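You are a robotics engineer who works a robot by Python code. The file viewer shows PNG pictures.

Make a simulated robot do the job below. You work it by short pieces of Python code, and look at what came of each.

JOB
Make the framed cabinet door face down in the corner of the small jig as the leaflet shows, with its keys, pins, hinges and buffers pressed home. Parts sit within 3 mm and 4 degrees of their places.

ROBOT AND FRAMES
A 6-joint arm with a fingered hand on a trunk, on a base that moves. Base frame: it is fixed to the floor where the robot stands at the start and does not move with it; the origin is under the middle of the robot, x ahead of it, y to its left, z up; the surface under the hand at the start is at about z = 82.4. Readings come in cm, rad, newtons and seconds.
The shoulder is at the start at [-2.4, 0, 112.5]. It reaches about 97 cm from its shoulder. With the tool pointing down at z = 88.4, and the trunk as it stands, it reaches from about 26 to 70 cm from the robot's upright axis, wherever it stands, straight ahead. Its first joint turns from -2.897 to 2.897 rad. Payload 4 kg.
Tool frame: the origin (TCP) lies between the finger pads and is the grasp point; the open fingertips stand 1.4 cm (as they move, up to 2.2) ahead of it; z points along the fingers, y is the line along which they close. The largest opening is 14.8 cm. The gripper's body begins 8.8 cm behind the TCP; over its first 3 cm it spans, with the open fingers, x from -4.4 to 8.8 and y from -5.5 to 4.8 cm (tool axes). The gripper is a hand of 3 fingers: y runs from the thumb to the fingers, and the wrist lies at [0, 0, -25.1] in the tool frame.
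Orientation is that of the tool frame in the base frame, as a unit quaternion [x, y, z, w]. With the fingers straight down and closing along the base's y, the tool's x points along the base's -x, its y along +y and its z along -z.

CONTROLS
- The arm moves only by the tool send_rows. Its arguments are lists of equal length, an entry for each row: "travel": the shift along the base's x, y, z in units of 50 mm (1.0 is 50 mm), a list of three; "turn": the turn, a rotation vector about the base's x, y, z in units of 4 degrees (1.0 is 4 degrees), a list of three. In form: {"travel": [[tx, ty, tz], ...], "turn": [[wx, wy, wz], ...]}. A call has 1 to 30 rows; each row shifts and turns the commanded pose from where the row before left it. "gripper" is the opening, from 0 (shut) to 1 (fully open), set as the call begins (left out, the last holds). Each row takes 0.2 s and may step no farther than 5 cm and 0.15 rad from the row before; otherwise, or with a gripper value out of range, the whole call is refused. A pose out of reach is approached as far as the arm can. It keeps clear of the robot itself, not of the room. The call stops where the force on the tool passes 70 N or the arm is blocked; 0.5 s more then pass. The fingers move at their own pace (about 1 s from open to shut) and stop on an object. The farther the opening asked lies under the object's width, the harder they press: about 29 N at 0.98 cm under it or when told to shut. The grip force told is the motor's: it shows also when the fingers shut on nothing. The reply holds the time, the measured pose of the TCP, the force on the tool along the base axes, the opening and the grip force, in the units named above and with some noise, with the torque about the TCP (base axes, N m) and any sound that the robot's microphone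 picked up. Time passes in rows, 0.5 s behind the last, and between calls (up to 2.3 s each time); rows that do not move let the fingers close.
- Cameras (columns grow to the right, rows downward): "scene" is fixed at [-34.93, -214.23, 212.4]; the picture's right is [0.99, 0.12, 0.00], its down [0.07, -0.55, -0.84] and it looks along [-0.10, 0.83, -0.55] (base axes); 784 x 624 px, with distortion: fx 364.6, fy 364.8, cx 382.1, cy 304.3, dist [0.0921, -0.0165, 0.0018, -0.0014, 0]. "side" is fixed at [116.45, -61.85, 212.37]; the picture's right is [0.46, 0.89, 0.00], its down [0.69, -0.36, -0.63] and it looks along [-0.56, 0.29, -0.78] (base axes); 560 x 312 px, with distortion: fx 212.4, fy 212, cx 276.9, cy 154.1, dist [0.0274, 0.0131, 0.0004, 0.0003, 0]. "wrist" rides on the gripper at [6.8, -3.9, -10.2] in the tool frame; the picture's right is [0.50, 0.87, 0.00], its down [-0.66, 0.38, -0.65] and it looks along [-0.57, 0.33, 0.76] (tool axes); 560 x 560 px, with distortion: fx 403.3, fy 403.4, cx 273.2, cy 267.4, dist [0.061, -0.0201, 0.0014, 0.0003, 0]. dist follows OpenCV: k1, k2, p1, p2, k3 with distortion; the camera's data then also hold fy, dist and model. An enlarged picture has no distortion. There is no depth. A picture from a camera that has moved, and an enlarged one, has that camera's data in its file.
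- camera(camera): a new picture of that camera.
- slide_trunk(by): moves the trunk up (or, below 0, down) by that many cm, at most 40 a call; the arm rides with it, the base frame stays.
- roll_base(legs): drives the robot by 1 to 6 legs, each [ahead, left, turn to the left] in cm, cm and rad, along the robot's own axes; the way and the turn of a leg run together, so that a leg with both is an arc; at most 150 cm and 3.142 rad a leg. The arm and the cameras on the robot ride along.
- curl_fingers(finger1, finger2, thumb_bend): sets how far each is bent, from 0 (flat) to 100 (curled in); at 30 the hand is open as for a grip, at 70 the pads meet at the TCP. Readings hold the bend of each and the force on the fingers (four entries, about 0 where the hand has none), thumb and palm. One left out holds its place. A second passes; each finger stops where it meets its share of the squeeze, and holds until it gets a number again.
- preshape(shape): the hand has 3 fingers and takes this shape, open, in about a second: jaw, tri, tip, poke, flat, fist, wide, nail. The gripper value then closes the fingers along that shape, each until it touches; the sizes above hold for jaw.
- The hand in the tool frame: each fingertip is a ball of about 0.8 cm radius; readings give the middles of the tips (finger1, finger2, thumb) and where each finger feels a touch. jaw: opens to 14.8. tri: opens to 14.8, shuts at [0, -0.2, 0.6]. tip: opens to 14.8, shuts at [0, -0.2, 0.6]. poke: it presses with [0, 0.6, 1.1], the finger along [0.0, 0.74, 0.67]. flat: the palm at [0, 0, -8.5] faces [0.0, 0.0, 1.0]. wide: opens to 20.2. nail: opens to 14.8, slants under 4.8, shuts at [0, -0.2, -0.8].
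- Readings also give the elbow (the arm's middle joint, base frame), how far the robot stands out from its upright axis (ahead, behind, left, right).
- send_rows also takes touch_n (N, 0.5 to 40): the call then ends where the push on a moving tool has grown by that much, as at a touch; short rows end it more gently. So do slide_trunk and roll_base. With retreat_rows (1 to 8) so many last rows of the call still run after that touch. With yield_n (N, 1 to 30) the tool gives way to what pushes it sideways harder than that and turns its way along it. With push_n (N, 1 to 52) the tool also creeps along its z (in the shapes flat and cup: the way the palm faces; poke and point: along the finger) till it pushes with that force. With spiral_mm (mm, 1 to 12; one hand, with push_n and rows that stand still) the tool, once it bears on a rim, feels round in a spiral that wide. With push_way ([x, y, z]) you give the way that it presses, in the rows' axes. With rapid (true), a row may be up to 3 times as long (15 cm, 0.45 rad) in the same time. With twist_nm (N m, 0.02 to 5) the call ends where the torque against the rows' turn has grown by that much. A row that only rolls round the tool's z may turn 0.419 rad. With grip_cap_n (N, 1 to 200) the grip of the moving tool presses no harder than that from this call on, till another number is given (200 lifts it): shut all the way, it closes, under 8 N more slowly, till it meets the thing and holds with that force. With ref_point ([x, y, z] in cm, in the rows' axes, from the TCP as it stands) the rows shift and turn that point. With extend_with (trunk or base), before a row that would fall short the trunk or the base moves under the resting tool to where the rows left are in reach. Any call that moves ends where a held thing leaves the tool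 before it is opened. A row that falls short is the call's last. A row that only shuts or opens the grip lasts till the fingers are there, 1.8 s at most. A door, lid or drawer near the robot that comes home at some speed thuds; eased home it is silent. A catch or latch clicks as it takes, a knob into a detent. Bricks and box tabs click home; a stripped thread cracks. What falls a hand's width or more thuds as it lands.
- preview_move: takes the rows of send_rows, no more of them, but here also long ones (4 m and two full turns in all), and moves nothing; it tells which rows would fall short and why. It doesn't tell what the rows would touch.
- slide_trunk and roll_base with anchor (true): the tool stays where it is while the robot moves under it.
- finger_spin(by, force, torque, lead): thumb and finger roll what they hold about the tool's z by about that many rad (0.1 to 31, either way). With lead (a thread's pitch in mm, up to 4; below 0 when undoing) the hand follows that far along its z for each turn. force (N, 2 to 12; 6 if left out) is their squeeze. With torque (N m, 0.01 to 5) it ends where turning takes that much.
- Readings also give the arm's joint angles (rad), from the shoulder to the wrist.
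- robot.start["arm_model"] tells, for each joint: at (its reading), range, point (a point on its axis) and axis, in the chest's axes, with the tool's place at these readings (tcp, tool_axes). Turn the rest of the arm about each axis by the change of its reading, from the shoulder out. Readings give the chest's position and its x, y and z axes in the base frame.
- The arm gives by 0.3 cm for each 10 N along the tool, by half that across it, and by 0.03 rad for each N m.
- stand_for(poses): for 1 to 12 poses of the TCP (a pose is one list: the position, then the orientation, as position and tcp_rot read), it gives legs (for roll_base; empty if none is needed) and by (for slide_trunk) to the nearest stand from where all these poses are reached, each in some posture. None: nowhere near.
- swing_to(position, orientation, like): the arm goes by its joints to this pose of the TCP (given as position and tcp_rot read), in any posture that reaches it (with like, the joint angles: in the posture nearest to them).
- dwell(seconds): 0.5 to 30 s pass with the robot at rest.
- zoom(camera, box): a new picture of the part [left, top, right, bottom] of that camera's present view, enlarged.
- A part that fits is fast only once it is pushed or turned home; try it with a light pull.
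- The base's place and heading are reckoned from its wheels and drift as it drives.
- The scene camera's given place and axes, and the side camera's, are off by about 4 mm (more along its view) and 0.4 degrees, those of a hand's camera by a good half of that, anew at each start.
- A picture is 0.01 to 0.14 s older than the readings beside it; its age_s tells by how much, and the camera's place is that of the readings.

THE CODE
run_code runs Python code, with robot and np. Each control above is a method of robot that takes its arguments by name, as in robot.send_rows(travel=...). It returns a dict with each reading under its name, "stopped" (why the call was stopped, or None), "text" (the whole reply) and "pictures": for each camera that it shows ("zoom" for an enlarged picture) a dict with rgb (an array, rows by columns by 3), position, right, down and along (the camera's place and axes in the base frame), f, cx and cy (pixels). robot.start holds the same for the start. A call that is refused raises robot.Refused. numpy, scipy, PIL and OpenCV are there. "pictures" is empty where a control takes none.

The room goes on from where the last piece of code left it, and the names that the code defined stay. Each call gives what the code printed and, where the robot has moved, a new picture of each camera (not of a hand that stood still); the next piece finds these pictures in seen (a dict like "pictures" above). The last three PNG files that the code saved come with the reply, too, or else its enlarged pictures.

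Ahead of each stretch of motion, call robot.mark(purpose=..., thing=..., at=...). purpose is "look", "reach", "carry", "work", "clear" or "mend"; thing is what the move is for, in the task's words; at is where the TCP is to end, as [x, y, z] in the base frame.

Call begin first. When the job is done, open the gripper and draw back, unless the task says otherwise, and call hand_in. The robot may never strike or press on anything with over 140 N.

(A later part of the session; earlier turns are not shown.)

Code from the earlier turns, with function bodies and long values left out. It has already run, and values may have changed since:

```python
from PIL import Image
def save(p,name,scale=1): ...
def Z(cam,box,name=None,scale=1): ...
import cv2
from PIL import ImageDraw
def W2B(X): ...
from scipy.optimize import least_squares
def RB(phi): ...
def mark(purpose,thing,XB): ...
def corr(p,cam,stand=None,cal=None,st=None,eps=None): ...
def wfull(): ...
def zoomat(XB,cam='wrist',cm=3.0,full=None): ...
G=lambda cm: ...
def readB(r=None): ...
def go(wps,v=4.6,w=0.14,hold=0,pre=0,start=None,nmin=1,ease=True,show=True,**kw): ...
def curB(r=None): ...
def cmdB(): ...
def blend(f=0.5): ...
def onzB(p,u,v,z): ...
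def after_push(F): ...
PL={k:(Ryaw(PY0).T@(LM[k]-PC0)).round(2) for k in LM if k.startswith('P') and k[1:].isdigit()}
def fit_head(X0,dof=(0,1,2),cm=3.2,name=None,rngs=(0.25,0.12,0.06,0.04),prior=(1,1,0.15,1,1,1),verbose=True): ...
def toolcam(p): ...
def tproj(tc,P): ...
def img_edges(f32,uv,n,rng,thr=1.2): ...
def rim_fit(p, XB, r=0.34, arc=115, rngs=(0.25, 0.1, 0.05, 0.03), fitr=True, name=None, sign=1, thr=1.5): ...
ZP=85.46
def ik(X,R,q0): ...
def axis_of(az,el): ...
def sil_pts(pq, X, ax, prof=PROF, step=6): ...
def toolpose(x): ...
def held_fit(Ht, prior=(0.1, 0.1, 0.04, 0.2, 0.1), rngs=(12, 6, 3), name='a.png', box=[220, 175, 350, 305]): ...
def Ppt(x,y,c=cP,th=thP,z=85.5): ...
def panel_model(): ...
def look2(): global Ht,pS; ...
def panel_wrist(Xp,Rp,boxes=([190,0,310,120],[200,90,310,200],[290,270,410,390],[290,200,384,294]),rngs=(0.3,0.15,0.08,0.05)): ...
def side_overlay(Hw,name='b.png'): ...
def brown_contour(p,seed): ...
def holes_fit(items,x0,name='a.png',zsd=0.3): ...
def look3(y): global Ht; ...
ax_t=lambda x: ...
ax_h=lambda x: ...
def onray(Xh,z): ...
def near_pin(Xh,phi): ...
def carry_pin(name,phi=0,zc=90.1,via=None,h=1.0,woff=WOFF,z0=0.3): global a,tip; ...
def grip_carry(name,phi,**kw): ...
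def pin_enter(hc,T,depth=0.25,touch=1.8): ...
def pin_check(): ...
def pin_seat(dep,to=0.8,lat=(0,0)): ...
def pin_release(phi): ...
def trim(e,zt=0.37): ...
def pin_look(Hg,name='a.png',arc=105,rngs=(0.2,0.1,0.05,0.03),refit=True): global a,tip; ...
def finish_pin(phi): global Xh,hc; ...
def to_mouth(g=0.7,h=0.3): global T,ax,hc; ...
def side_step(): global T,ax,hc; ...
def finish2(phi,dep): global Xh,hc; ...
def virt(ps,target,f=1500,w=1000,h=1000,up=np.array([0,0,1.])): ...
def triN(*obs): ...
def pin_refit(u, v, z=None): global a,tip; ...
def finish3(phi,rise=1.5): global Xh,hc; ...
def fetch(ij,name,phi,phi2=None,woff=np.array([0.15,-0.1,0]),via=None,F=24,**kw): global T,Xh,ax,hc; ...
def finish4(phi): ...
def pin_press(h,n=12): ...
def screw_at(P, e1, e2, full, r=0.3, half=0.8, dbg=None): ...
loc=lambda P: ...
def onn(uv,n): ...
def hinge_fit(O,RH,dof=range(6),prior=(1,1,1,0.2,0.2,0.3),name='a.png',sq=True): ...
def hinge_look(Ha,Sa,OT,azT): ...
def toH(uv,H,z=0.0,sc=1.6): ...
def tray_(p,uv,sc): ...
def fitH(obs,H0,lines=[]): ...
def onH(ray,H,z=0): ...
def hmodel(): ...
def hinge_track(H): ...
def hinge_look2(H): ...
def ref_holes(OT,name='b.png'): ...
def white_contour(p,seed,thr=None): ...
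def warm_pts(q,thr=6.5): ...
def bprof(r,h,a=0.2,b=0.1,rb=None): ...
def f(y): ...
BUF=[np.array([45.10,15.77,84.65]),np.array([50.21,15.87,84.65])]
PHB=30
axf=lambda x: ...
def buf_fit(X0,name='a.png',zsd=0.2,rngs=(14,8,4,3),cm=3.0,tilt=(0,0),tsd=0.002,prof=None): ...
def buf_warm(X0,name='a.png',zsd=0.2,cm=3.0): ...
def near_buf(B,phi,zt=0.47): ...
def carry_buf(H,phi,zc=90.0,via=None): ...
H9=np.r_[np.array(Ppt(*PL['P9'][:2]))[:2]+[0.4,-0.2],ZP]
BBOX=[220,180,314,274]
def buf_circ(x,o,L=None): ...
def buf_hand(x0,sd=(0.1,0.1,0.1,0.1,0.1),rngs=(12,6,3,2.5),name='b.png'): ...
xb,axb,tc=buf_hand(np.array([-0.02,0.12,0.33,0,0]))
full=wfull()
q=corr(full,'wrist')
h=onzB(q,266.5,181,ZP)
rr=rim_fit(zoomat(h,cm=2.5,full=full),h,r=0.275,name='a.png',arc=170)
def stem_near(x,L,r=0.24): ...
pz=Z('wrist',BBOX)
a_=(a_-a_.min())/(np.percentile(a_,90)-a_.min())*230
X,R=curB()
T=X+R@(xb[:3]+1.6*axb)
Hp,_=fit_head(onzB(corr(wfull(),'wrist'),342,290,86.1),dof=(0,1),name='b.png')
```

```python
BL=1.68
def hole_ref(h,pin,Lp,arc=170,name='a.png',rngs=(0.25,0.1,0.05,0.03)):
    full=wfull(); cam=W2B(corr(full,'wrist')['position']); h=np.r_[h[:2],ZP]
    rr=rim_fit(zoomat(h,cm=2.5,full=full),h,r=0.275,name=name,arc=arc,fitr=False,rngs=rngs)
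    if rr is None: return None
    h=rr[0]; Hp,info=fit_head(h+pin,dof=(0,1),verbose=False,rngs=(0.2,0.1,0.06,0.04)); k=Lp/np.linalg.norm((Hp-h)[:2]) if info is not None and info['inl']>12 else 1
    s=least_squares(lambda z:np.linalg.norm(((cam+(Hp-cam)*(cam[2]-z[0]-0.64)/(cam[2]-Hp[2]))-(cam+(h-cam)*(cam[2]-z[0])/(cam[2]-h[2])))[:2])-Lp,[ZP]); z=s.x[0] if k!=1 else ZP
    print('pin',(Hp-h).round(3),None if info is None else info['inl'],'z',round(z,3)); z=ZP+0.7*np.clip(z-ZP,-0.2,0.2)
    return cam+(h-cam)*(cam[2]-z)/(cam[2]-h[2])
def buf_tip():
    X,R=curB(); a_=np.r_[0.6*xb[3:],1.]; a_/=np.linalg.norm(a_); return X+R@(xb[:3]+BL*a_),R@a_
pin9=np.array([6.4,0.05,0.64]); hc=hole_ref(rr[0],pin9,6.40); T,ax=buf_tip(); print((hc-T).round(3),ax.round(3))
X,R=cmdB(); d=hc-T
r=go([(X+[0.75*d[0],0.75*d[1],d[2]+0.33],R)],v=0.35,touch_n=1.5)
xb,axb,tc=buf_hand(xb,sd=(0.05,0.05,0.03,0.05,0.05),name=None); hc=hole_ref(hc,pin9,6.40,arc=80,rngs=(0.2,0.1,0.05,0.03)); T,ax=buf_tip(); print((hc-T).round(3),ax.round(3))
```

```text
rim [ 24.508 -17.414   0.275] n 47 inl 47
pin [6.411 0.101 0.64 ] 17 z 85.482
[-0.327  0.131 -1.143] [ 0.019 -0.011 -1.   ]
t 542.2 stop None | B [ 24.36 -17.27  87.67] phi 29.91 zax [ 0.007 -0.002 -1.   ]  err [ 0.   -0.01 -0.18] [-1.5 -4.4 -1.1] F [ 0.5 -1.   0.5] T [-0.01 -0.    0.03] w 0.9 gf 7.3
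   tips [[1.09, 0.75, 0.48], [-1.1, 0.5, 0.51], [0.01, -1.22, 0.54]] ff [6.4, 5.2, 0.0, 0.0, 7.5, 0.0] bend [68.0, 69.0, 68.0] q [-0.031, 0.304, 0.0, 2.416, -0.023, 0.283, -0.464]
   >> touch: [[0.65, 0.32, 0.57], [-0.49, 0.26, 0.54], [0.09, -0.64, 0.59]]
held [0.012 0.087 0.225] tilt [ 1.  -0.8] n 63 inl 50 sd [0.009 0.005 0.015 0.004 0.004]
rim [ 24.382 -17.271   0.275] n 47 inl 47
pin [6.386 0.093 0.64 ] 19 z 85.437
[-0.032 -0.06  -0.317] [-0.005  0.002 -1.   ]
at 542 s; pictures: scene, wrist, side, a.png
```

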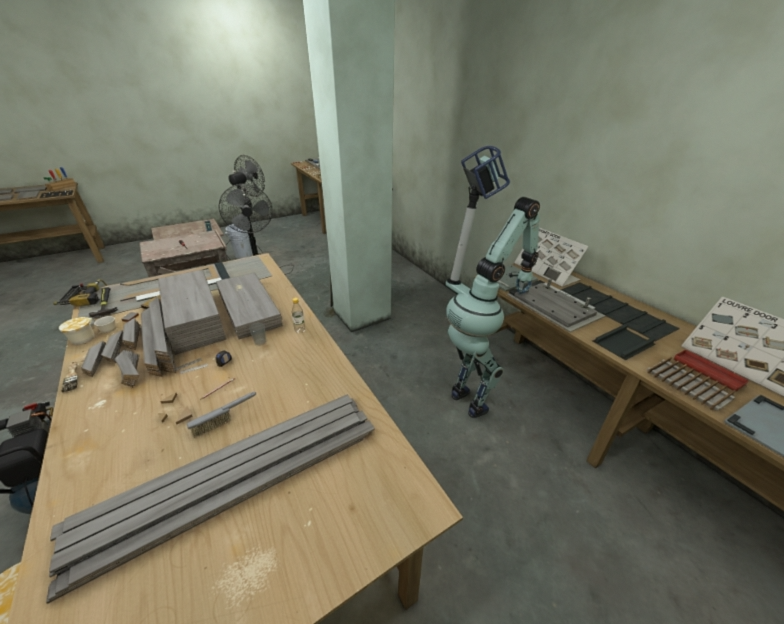

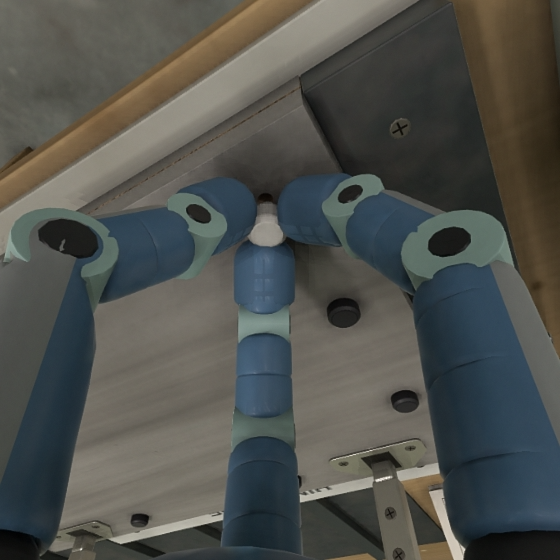

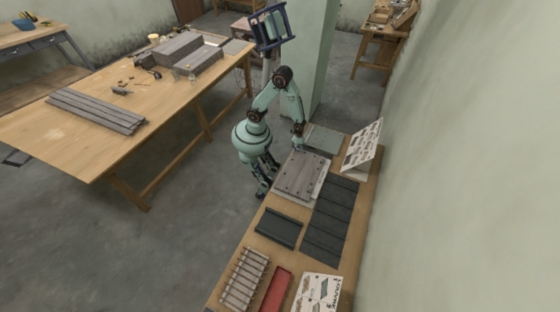

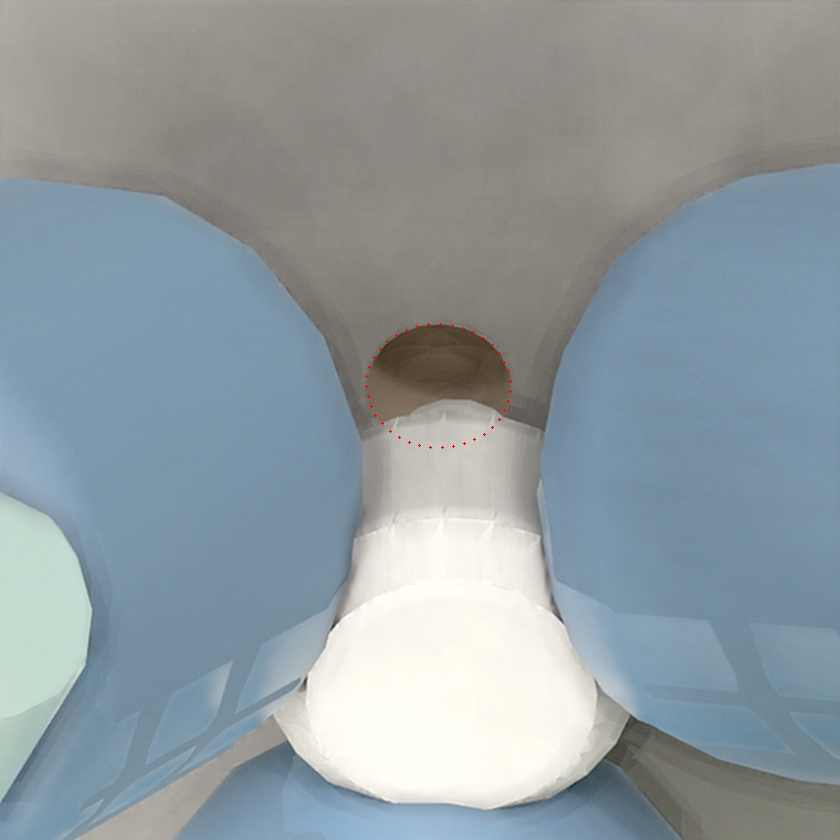

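```python
xb=np.array([-0.033,0.111,0.293,0.0,0.0]); T,ax=buf_tip(); d=hc-T; print(d.round(3))
ref=Z('wrist',BBOX)
def buf_slip():
    p=robot.zoom(camera='wrist',box=BBOX)['pictures']['zoom']; g0=ref['rgb'].astype(np.float32).mean(2); g1=p['rgb'].astype(np.float32).mean(2); out=[]
    for (v0,v1,u0,u1) in ((185,275,240,320),):
        c=cv2.matchTemplate(g1[v0-70:v1+70,u0-50:u1+50],g0[v0:v1,u0:u1],cv2.TM_CCOEFF_NORMED); i,j=np.unravel_index(c.argmax(),c.shape); out=np.array([j-50,i-70]); sc=c.max()
    save(p,'a.png',1.5); X,R=curB(); print('head moved px',out,round(float(sc),2),'tip depth %.2f'%(hc[2]-buf_tip()[0][2])); return out
X,R=cmdB(); h=-d[2]
r=go([(X+[0.7*d[0],0.7*d[1],-0.08],R),(X+[0.7*d[0],0.7*d[1],-h-0.2],R)],v=0.12,touch_n=1.6,ease=False)
dv=buf_slip()
```

```text
[-0.097 -0.024 -0.25 ]
t 543.9 stop stopped in row 4: the force on the tool changed by as much as was asked; the commanded pose now lies on the row's line, as far along as the tool got | B [ 24.31 -17.15  87.38] phi 29.88 zax [ 0.006 -0.003 -1.   ]  F [-0.5 -1.4  0.7] T [-0.03 -0.01  0.  ] w 0.91 gf 6.8
   tips [[1.05, 0.57, 0.66], [-0.95, 0.5, 0.5], [0.01, -1.22, 0.54]] ff [6.3, 5.3, 0.0, 0.0, 7.9, 0.0] bend [67.0, 69.0, 68.0] q [-0.035, 0.314, 0.0, 2.417, -0.028, 0.272, -0.456]
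   >> touch: [[0.7, 0.29, 0.45], [-0.56, 0.12, 0.55], [0.09, -0.68, 0.56]]
   >> stopped in row 4: the force on the tool changed by as much as was asked; the commanded pose now lies on the row's line, as far along as the tool got
head moved px [0 0] 0.99 tip depth 0.03
at 544 s; pictures: scene, wrist, side, a.png
```

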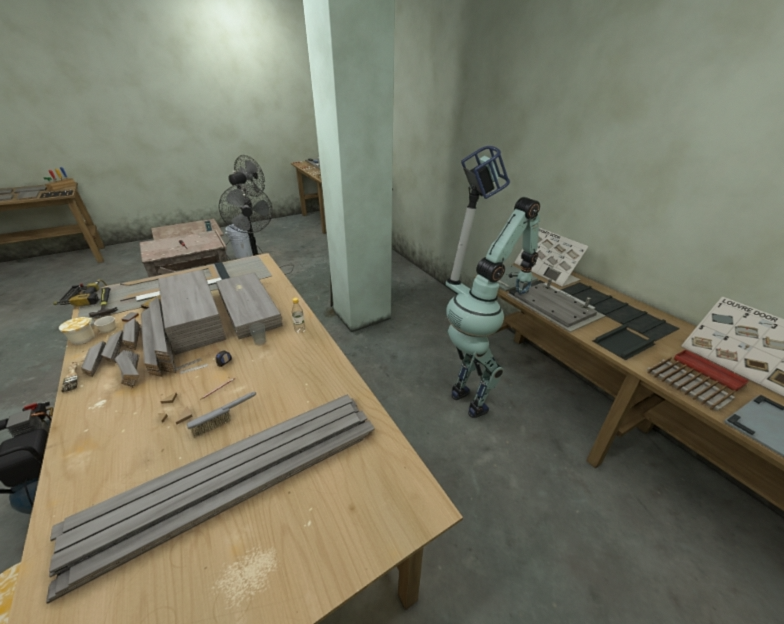

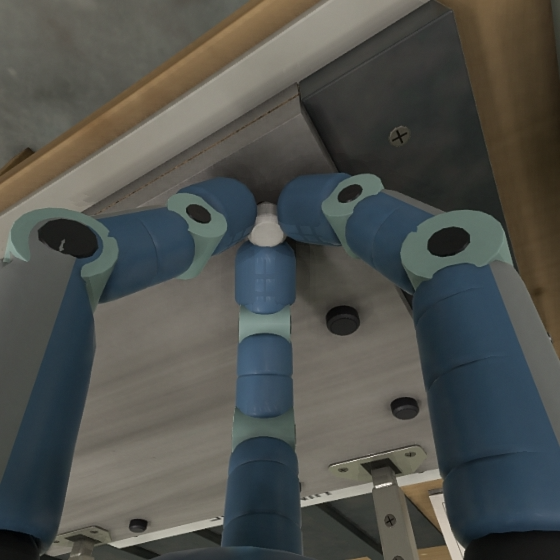

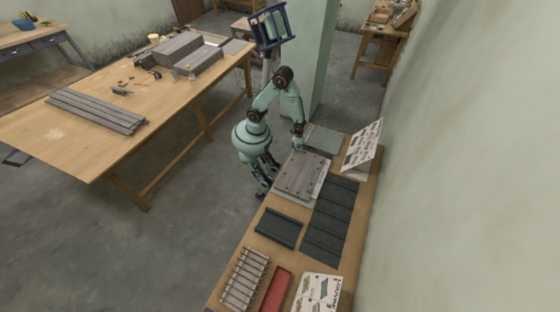

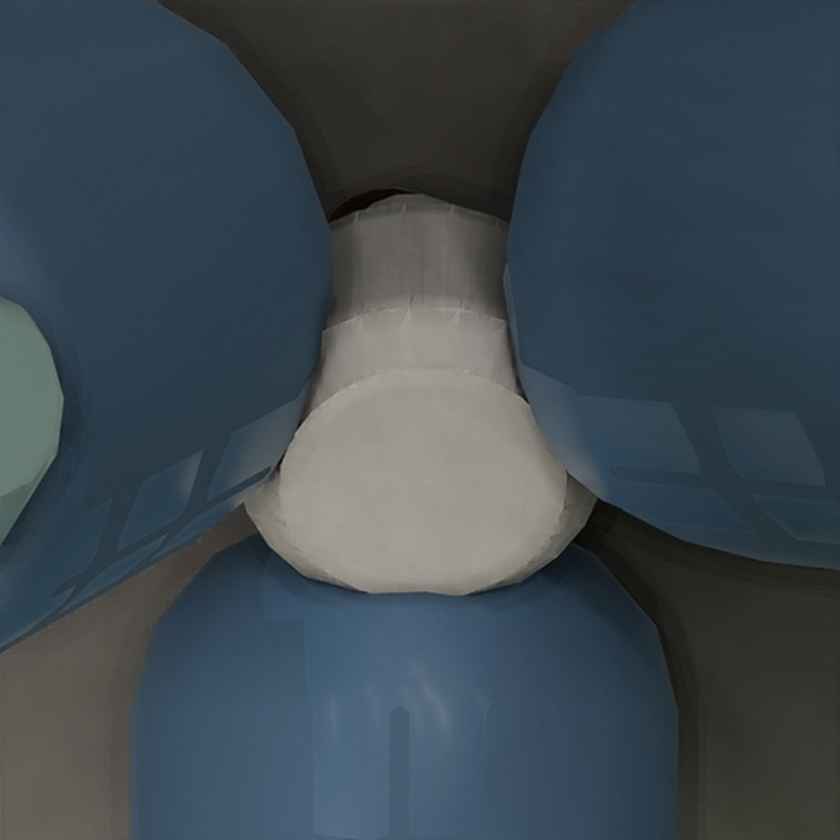

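```python
hc2=hole_ref(np.r_[hc[:2]+[0.0,0.0],ZP],pin9,6.40,arc=40,rngs=(0.15,0.08,0.04,0.03),name='b.png'); T,ax=buf_tip(); print(None if hc2 is None else (hc2-T).round(3))
X,R=cmdB(); dl=R@np.array([-0.5,-0.866,0])*0.085; print(dl)
r=go([(X+dl+[0,0,0.02],R),(X+dl+[0,0,-0.3],R)],v=[0.06,0.11],touch_n=1.8,ease=False)
dv=buf_slip()
```

```text
rim [ 24.425 -17.281   0.275] n 32 inl 32
pin [6.401 0.089 0.64 ] 18 z 85.463
[-0.011 -0.146  0.051]
[-4.26582823e-02 -7.35183843e-02 -1.32648301e-05]
t 545.5 stop stopped in row 5: the force on the tool changed by as much as was asked; the commanded pose now lies on the row's line, as far along as the tool got | B [ 24.23 -17.34  87.28] phi 29.82 zax [ 0.005 -0.001 -1.   ]  F [ 0.1 -0.2 -0.4] T [ 0.01  0.01 -0.04] w 0.82 gf 7.3
   tips [[1.13, 0.69, 0.64], [-0.99, 0.56, 0.58], [0.01, -1.22, 0.54]] ff [6.6, 5.0, 0.0, 0.0, 7.2, 0.0] bend [67.0, 68.0, 68.0] q [-0.03, 0.316, 0.0, 2.421, -0.023, 0.267, -0.466]
   >> touch: [[0.69, 0.37, 0.57], [-0.53, 0.3, 0.6], [0.05, -0.6, 0.62]]
   >> stopped in row 5: the force on the tool changed by as much as was asked; the commanded pose now lies on the row's line, as far along as the tool got
head moved px [6 4] 0.99 tip depth 0.13
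at 546 s; pictures: scene, wrist, side, b.png, a.png
```

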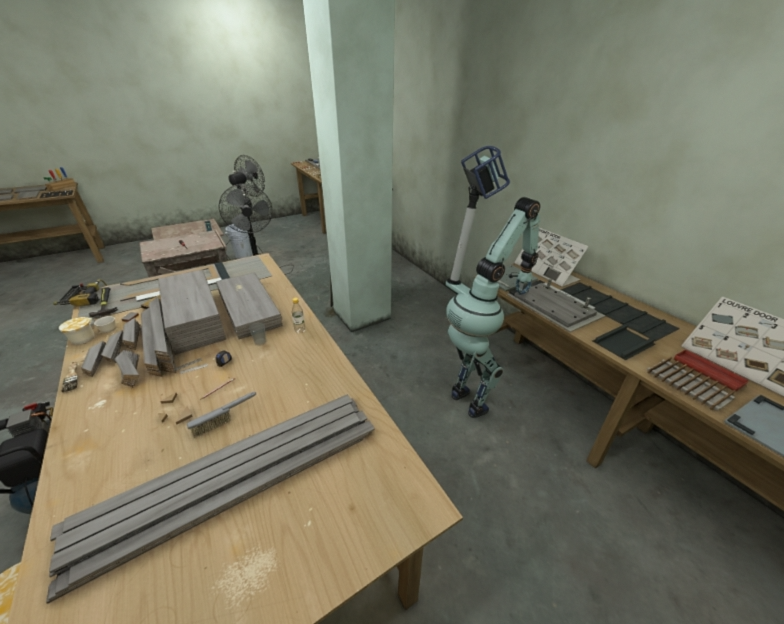

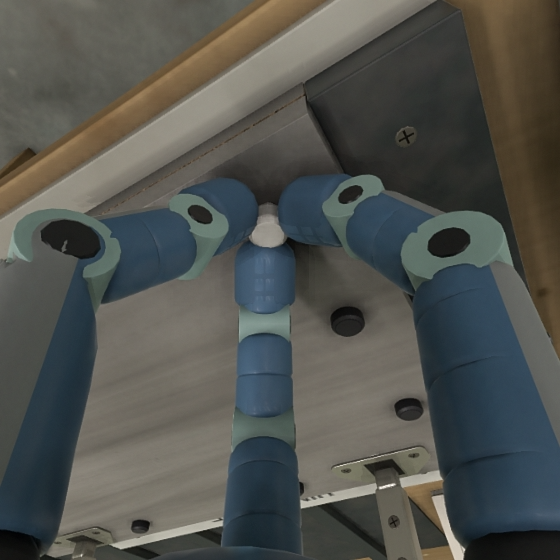

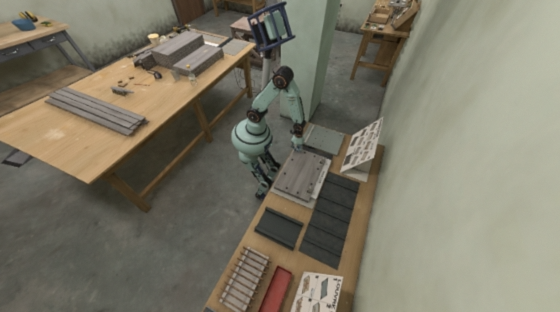

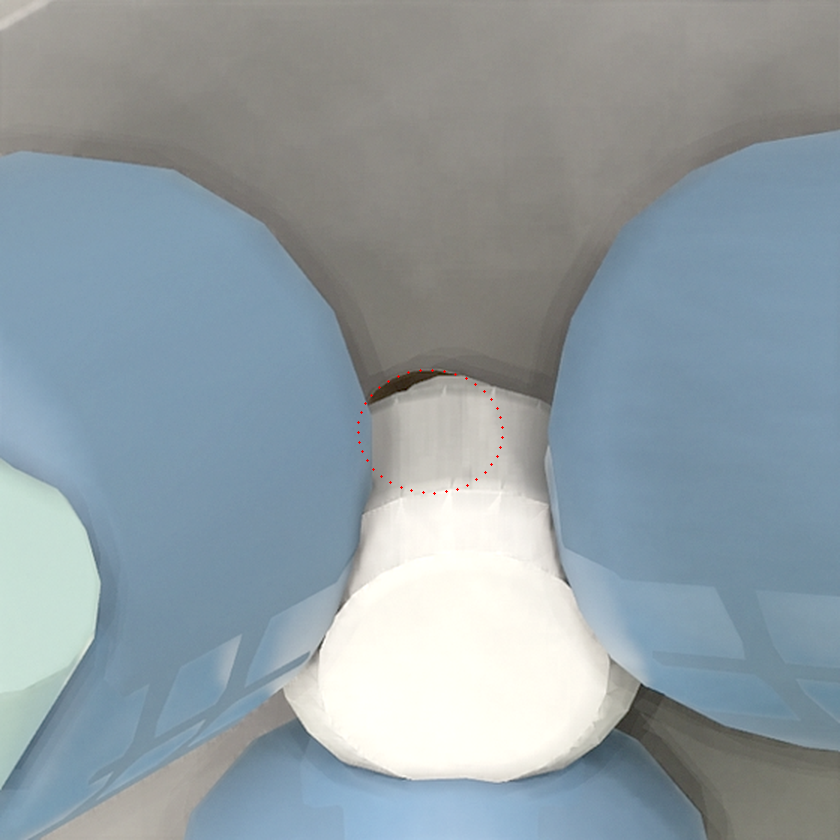

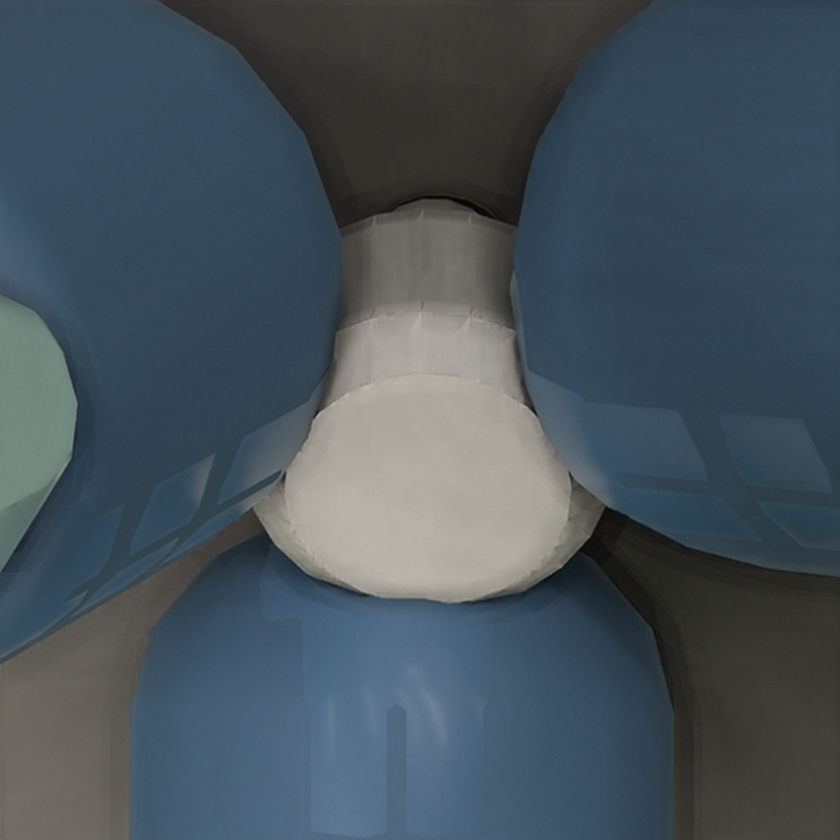

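```python
X,R=cmdB(); dl=R@np.array([0.5,0.866,0])*0.025
r=go([(X+dl+[0,0,-0.6],R)],v=0.12,touch_n=2.3,ease=False)
dv=buf_slip()
```

```text
t 547.1 stop stopped in row 5: the force on the tool changed by as much as was asked; the commanded pose now lies on the row's line, as far along as the tool got | B [ 24.27 -17.4   86.92] phi 29.86 zax [ 0.005 -0.001 -1.   ]  F [ 0.8 -0.1  0.2] T [ 0.01 -0.03  0.01] w 0.81 gf 7.2
   tips [[1.13, 0.69, 0.64], [-0.99, 0.56, 0.58], [-0.01, -1.09, 0.56]] ff [6.8, 5.3, 0.0, 0.0, 7.5, 0.0] bend [67.0, 68.0, 68.0] q [-0.03, 0.325, 0.0, 2.421, -0.023, 0.257, -0.464]
   >> touch: [[0.77, 0.46, 0.57], [-0.55, 0.3, 0.63], [0.11, -0.61, 0.57]]
   >> stopped in row 5: the force on the tool changed by as much as was asked; the commanded pose now lies on the row's line, as far along as the tool got
head moved px [9 7] 0.98 tip depth 0.50
at 547 s; pictures: scene, wrist, side, a.png
```

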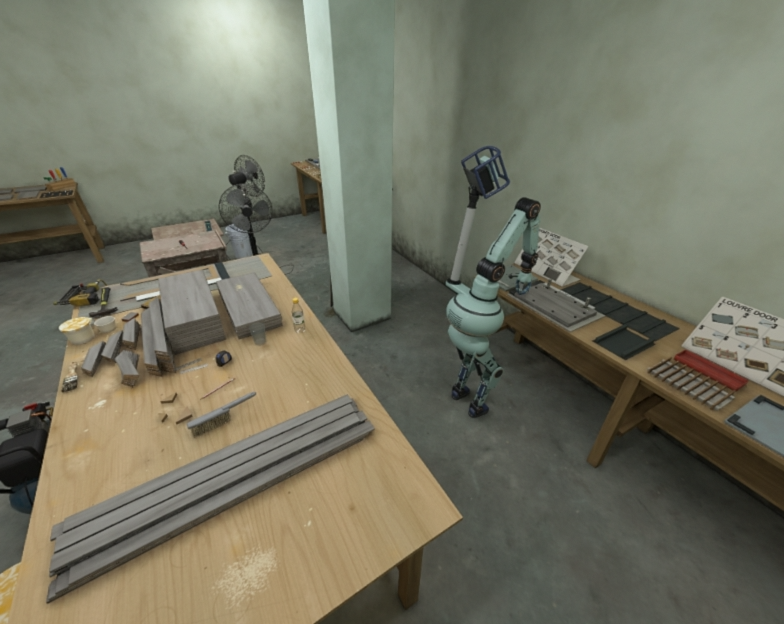

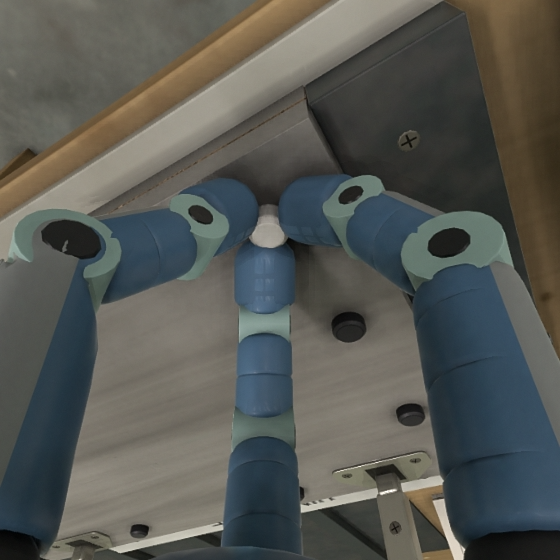

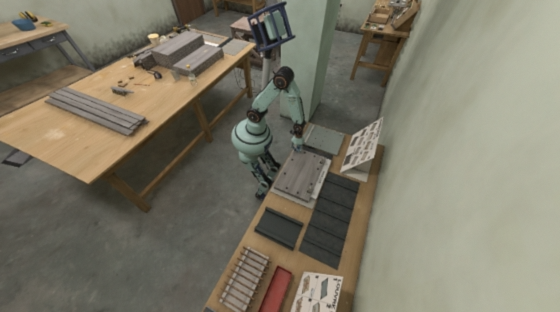

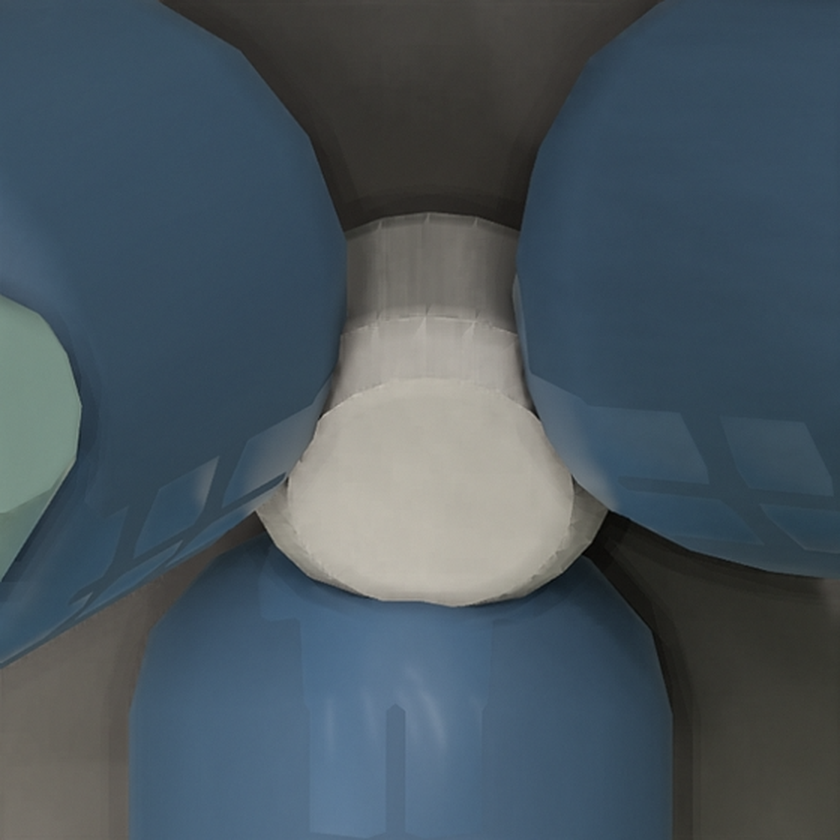

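```python
def buf_release():
    X,R=cmdB(); Xm,Rm=curB(); top=Xm+Rm@xb[:3]; mark('clear','buffer',X+[0,0,1.45])
    r=go([(X+[0,0,0.08],R)],nmin=1,hold=1,gripper=G(1.9),show=False); X,R=cmdB(); r=go([(X+[0,0,1.37],R)],v=0.7)
    x=buf_fit(top,'a.png',zsd=0.15,rngs=(20,10,5,3),tsd=0.03,prof=bprof(0.65,0.83,0.17,0.15)); return x
x=buf_release(); print(hc,x[:3]-hc)
```

```text
t 549.1 stop None | B [ 24.16 -17.38  88.32] phi 29.91 zax [ 0.007 -0.002 -1.   ]  err [-0.18  0.03 -0.15] [-0.7 -1.5  0.8] F [-0.2  0.3  0.1] T [ 0.   -0.01 -0.01] w 1.79 gf 0.0
   tips [[1.52, 0.93, 0.59], [-1.44, 0.81, 0.56], [0.05, -1.73, 0.58]] ff [0.1, 0.0, 0.0, 0.0, 0.1, 0.1] bend [65.0, 65.0, 65.0] q [-0.028, 0.281, 0.0, 2.424, -0.019, 0.298, -0.469]
sil [ 24.61  -17.439  86.157] [-4.4  3.5] n 70 med 0.006
[ 24.39079669 -17.2762716   85.44386878] [ 0.21877813 -0.16309167  0.7132486 ]
at 549 s; pictures: scene, wrist, side, a.png
```

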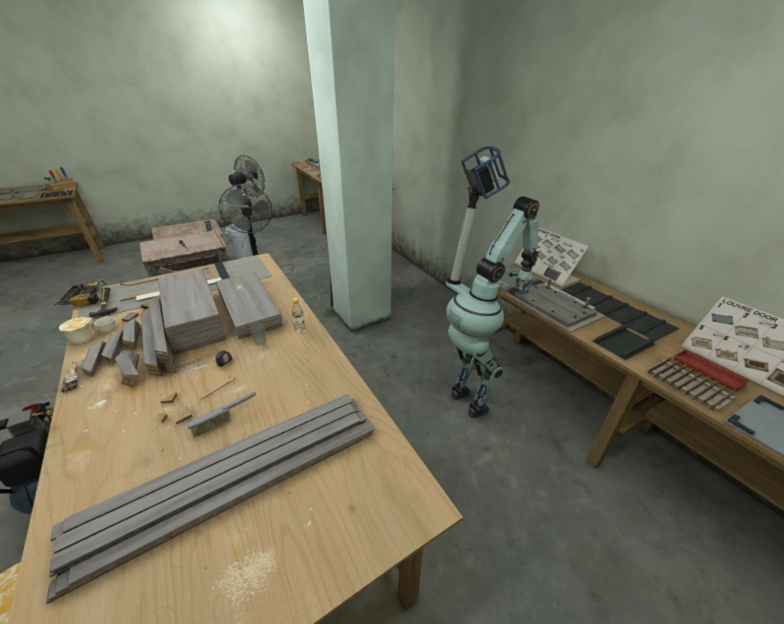

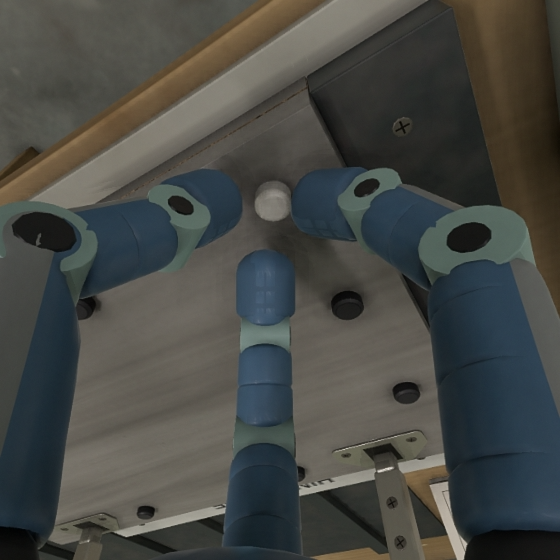

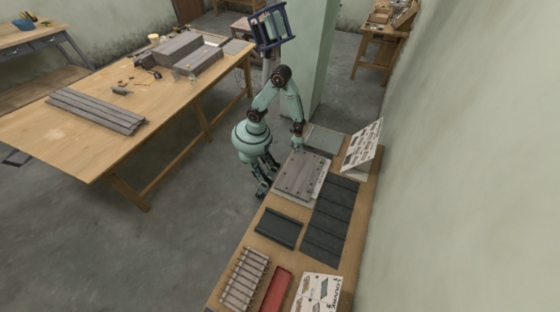

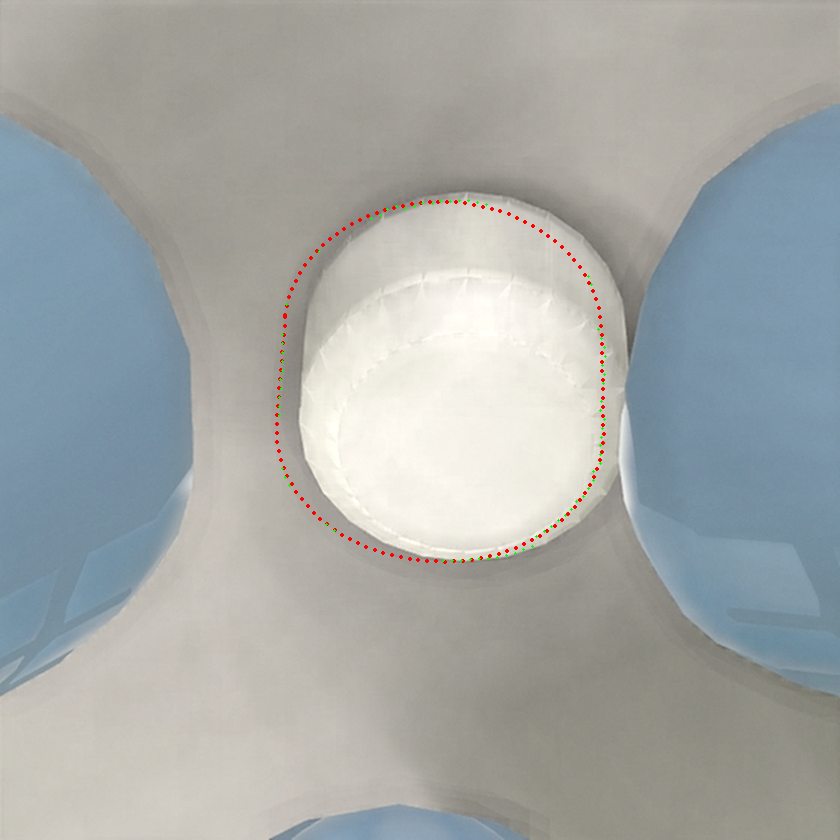

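```python
X,R=curB(); g=onray(x[:3]+R@np.array([0.5,0.866,0])*0.09,86.4)
x=buf_fit(g,'a.png',zsd=0.1,rngs=(7,4,3),tsd=0.005,prof=bprof(0.65,0.83,0.17,0.15)); 
Hp,info=fit_head(hc+[6.4,0.09,0.64],dof=(0,1),verbose=False,rngs=(0.2,0.1,0.06,0.04)); hh=Hp-[6.4,0.09,0.64]; print('hole by pin',hh,'head',x[:3],'tool',X)
```

```text
sil [ 24.673 -17.372  86.077] [-2.2  2.8] n 108 med 0.003
hole by pin [ 24.51921023 -17.24232924  85.44386878] head [ 24.67251433 -17.37206557  86.07707357] tool [ 24.16166107 -17.37680324  88.32134954]
at 549 s; pictures: a.png
```

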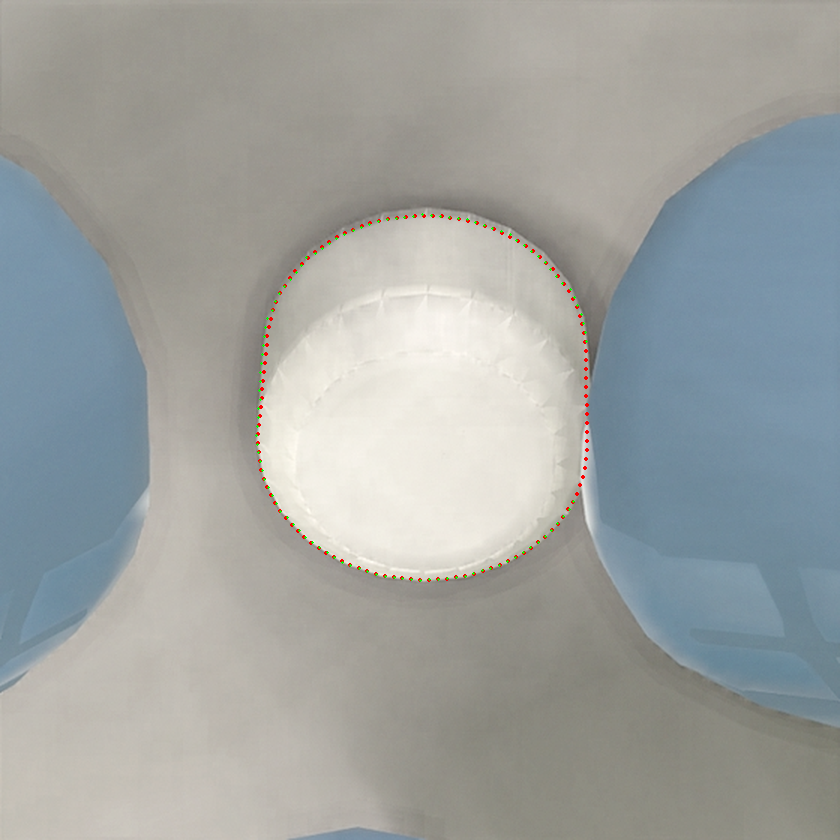

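```python
def buf_press(h,n=12,F=22,g=0.8):
    X,R=cmdB(); Xm,Rm=curB(); d=g*np.r_[(h-Rm@np.array([0.0,0.08,0])-Xm)[:2],0]; mark('work','buffer',np.r_[(X+d)[:2],ZP+2.15])
    r=go([(X+d,R)],nmin=1,hold=n,gripper=0,grip_cap_n=12,push_n=F,push_way=[0,0,-1]); return 'snap' in r['text']
ok=buf_press(hh); print(ok); p=Z('wrist',[200,150,340,290],'a.png',1.5)
```

```text
t 551.9 stop None | B [ 24.3  -17.22  87.65] phi 29.82 zax [ 0.008 -0.003 -1.   ]  F [-2.1 -0.3 21.7] T [-0.    0.05  0.02] w 0.0 gf 12.2
   tips [[0.77, 0.49, 0.63], [-0.61, 0.54, 0.59], [-0.03, -0.43, 0.58]] ff [18.7, 0.0, 0.1, 0.0, 25.9, 0.1] bend [70.0, 70.0, 70.0] q [-0.03, 0.309, 0.0, 2.419, -0.019, 0.274, -0.468]
   >> mean force: [-0.89, -0.78, 14.42]
   >> touch: [[0.56, 0.34, 1.13], -, [0.05, -0.28, 1.07]]
   >> heard: snap
True
at 552 s; pictures: scene, wrist, side, a.png
```

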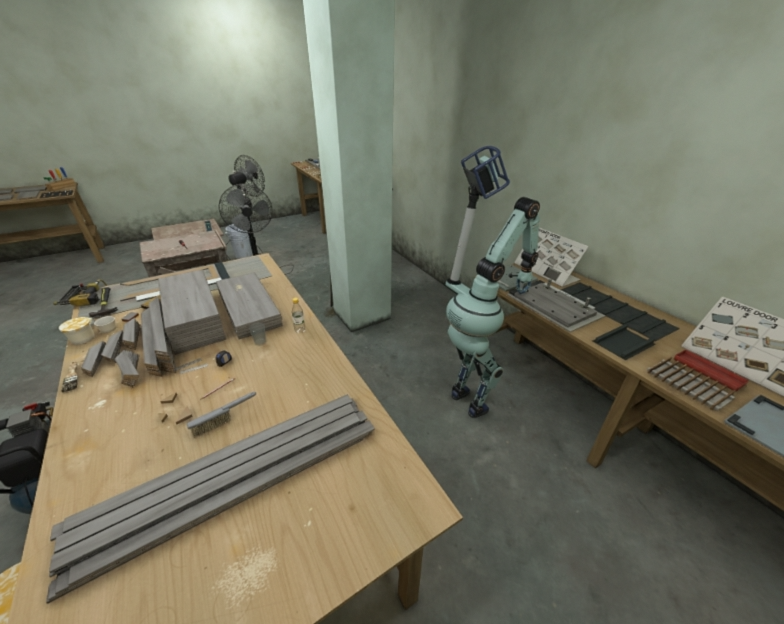

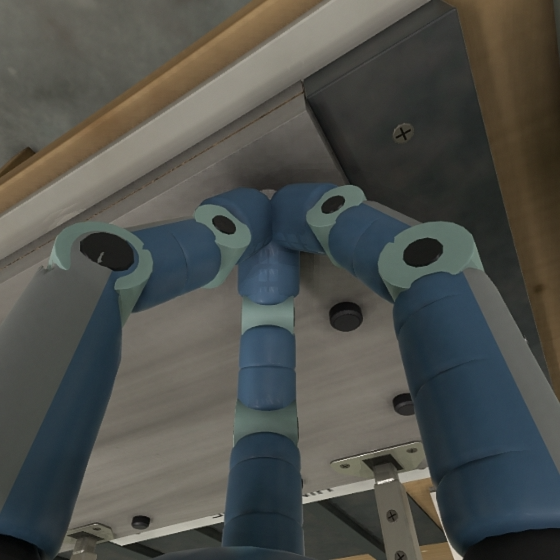

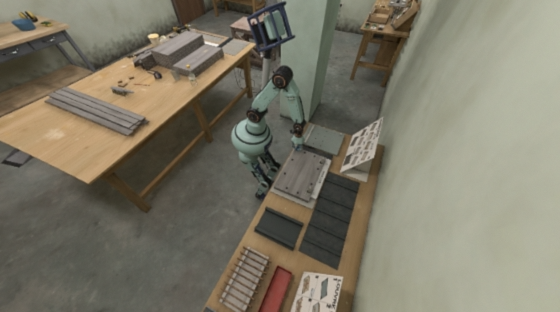

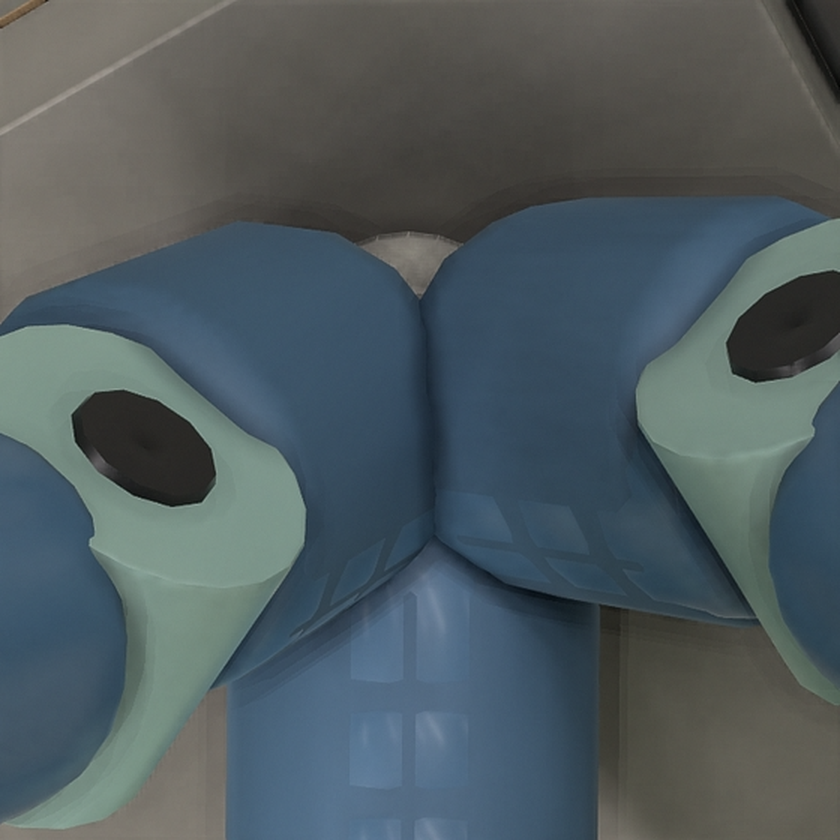

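```python
after_push(21); X,R=cmdB(); Xt=BUF[1]+[0,0,3.2]; mark('reach','buffer',BUF[1]+[0,0,0.4]); d=Xt-X; d[2]=0; d/=np.linalg.norm(d)
r=go([(np.r_[X[:2],88.7],None),(np.r_[(X+2*d)[:2],89.8],None),(np.r_[(Xt-2.5*d)[:2],89.6],PHB),(Xt,PHB)],v=[1.6,3.5,4.6,2.2],gripper=G(2.8))
blend(0.8); B2,d2=buf_warm(BUF[1],'a.png'); print(curB()[0],readB()[0])
```

```text
t 554.9 stop None | B [50.43 15.62 87.87] phi 29.79 zax [-0.005  0.002 -1.   ]  err [-0.23 -0.03  0.02] [ 2.3  4.8 -3.7] F [-0.6  0.1  0. ] T [-0.02 -0.01  0.  ] w 2.8 gf 0.0
   tips [[1.81, 1.1, 0.59], [-1.87, 1.08, 0.69], [0.03, -2.14, 0.62]] ff [0.0, 0.1, 0.0, 0.0, 0.0, 0.0] bend [62.0, 63.0, 62.0] q [-0.52, 1.019, 0.0, 0.899, -0.07, 1.112, 0.031]
buf [50.519 15.766 84.681] n 169 med 0.21
[50.42609493 15.62378399 87.86850067] [50.52530049 15.54186487 87.83      ]
at 555 s; pictures: scene, wrist, side, a.png
```

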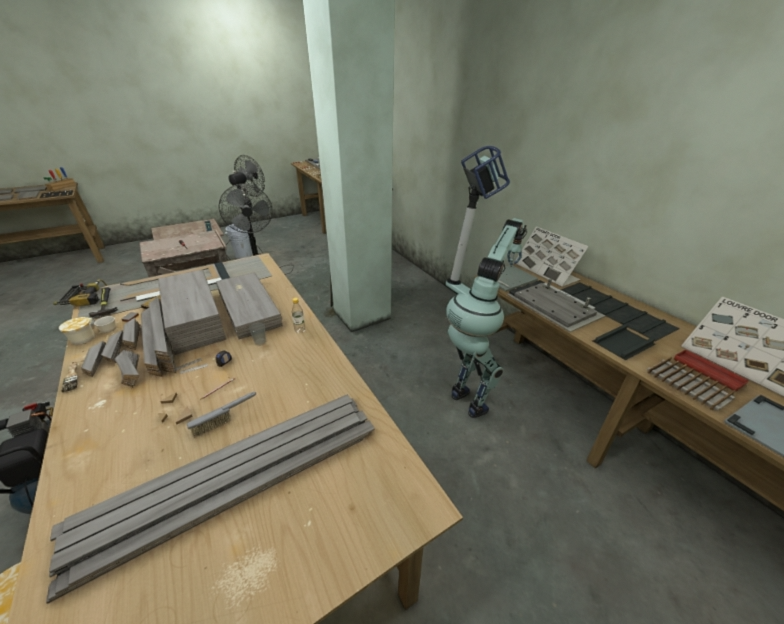

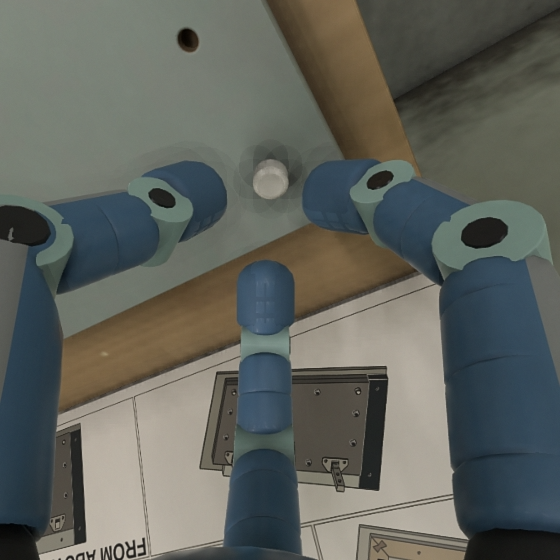

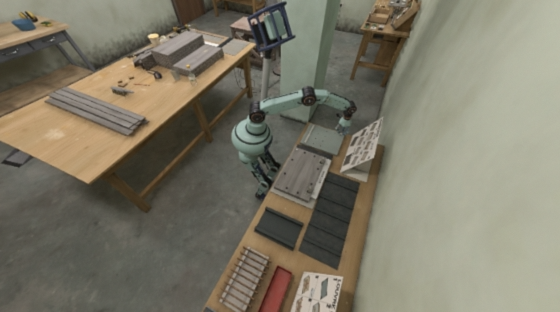

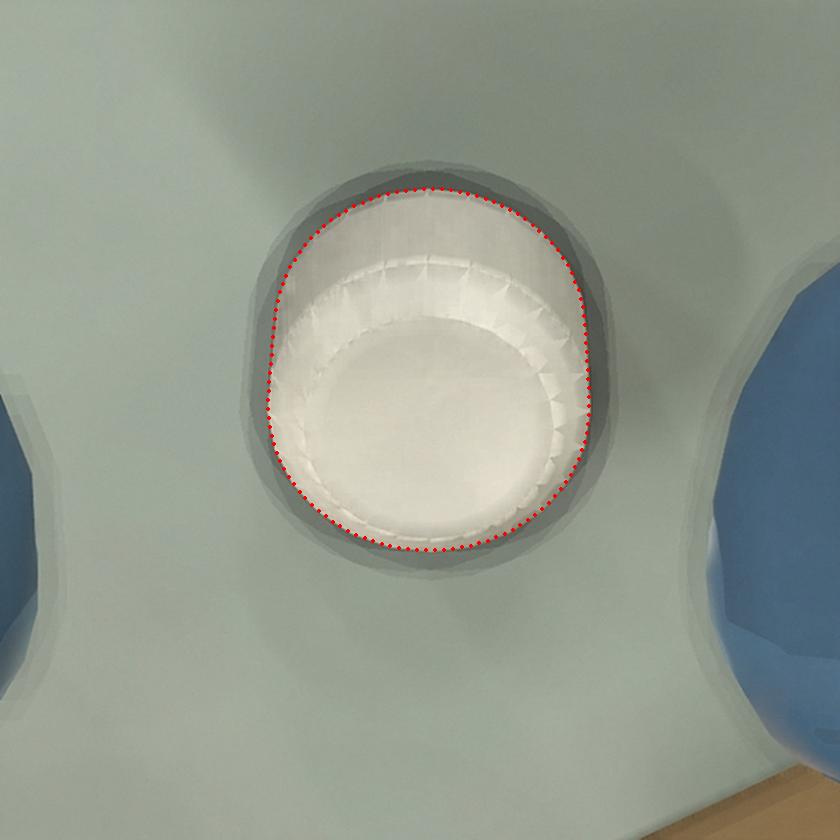

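```python
B2b,e=near_buf(B2,PHB,zt=0.41)
```

```text
t 556.6 stop None | B [50.8  15.79 85.23] phi 30.39 zax [-0.002  0.001 -1.   ]  err [0.27 0.07 0.16] [1.8 2.2 6.4] F [ 0.9  0.1 -0.8] T [-0.03 -0.02 -0.03] w 2.31 gf 0.1
   tips [[1.52, 0.83, 0.46], [-1.56, 0.88, 0.61], [-0.02, -1.87, 0.59]] ff [0.0, 0.0, 0.0, 0.0, 0.1, 0.0] bend [64.0, 65.0, 64.0] q [-0.518, 1.068, 0.0, 0.878, -0.07, 1.082, 0.023]
sil [50.666 15.775 84.791] [ 0. -0.] n 141 med 0.001
at [50.8  15.79 85.23] head in tool [ 0.06 -0.12  0.44]
at 557 s; pictures: scene, wrist, side, a.png
```

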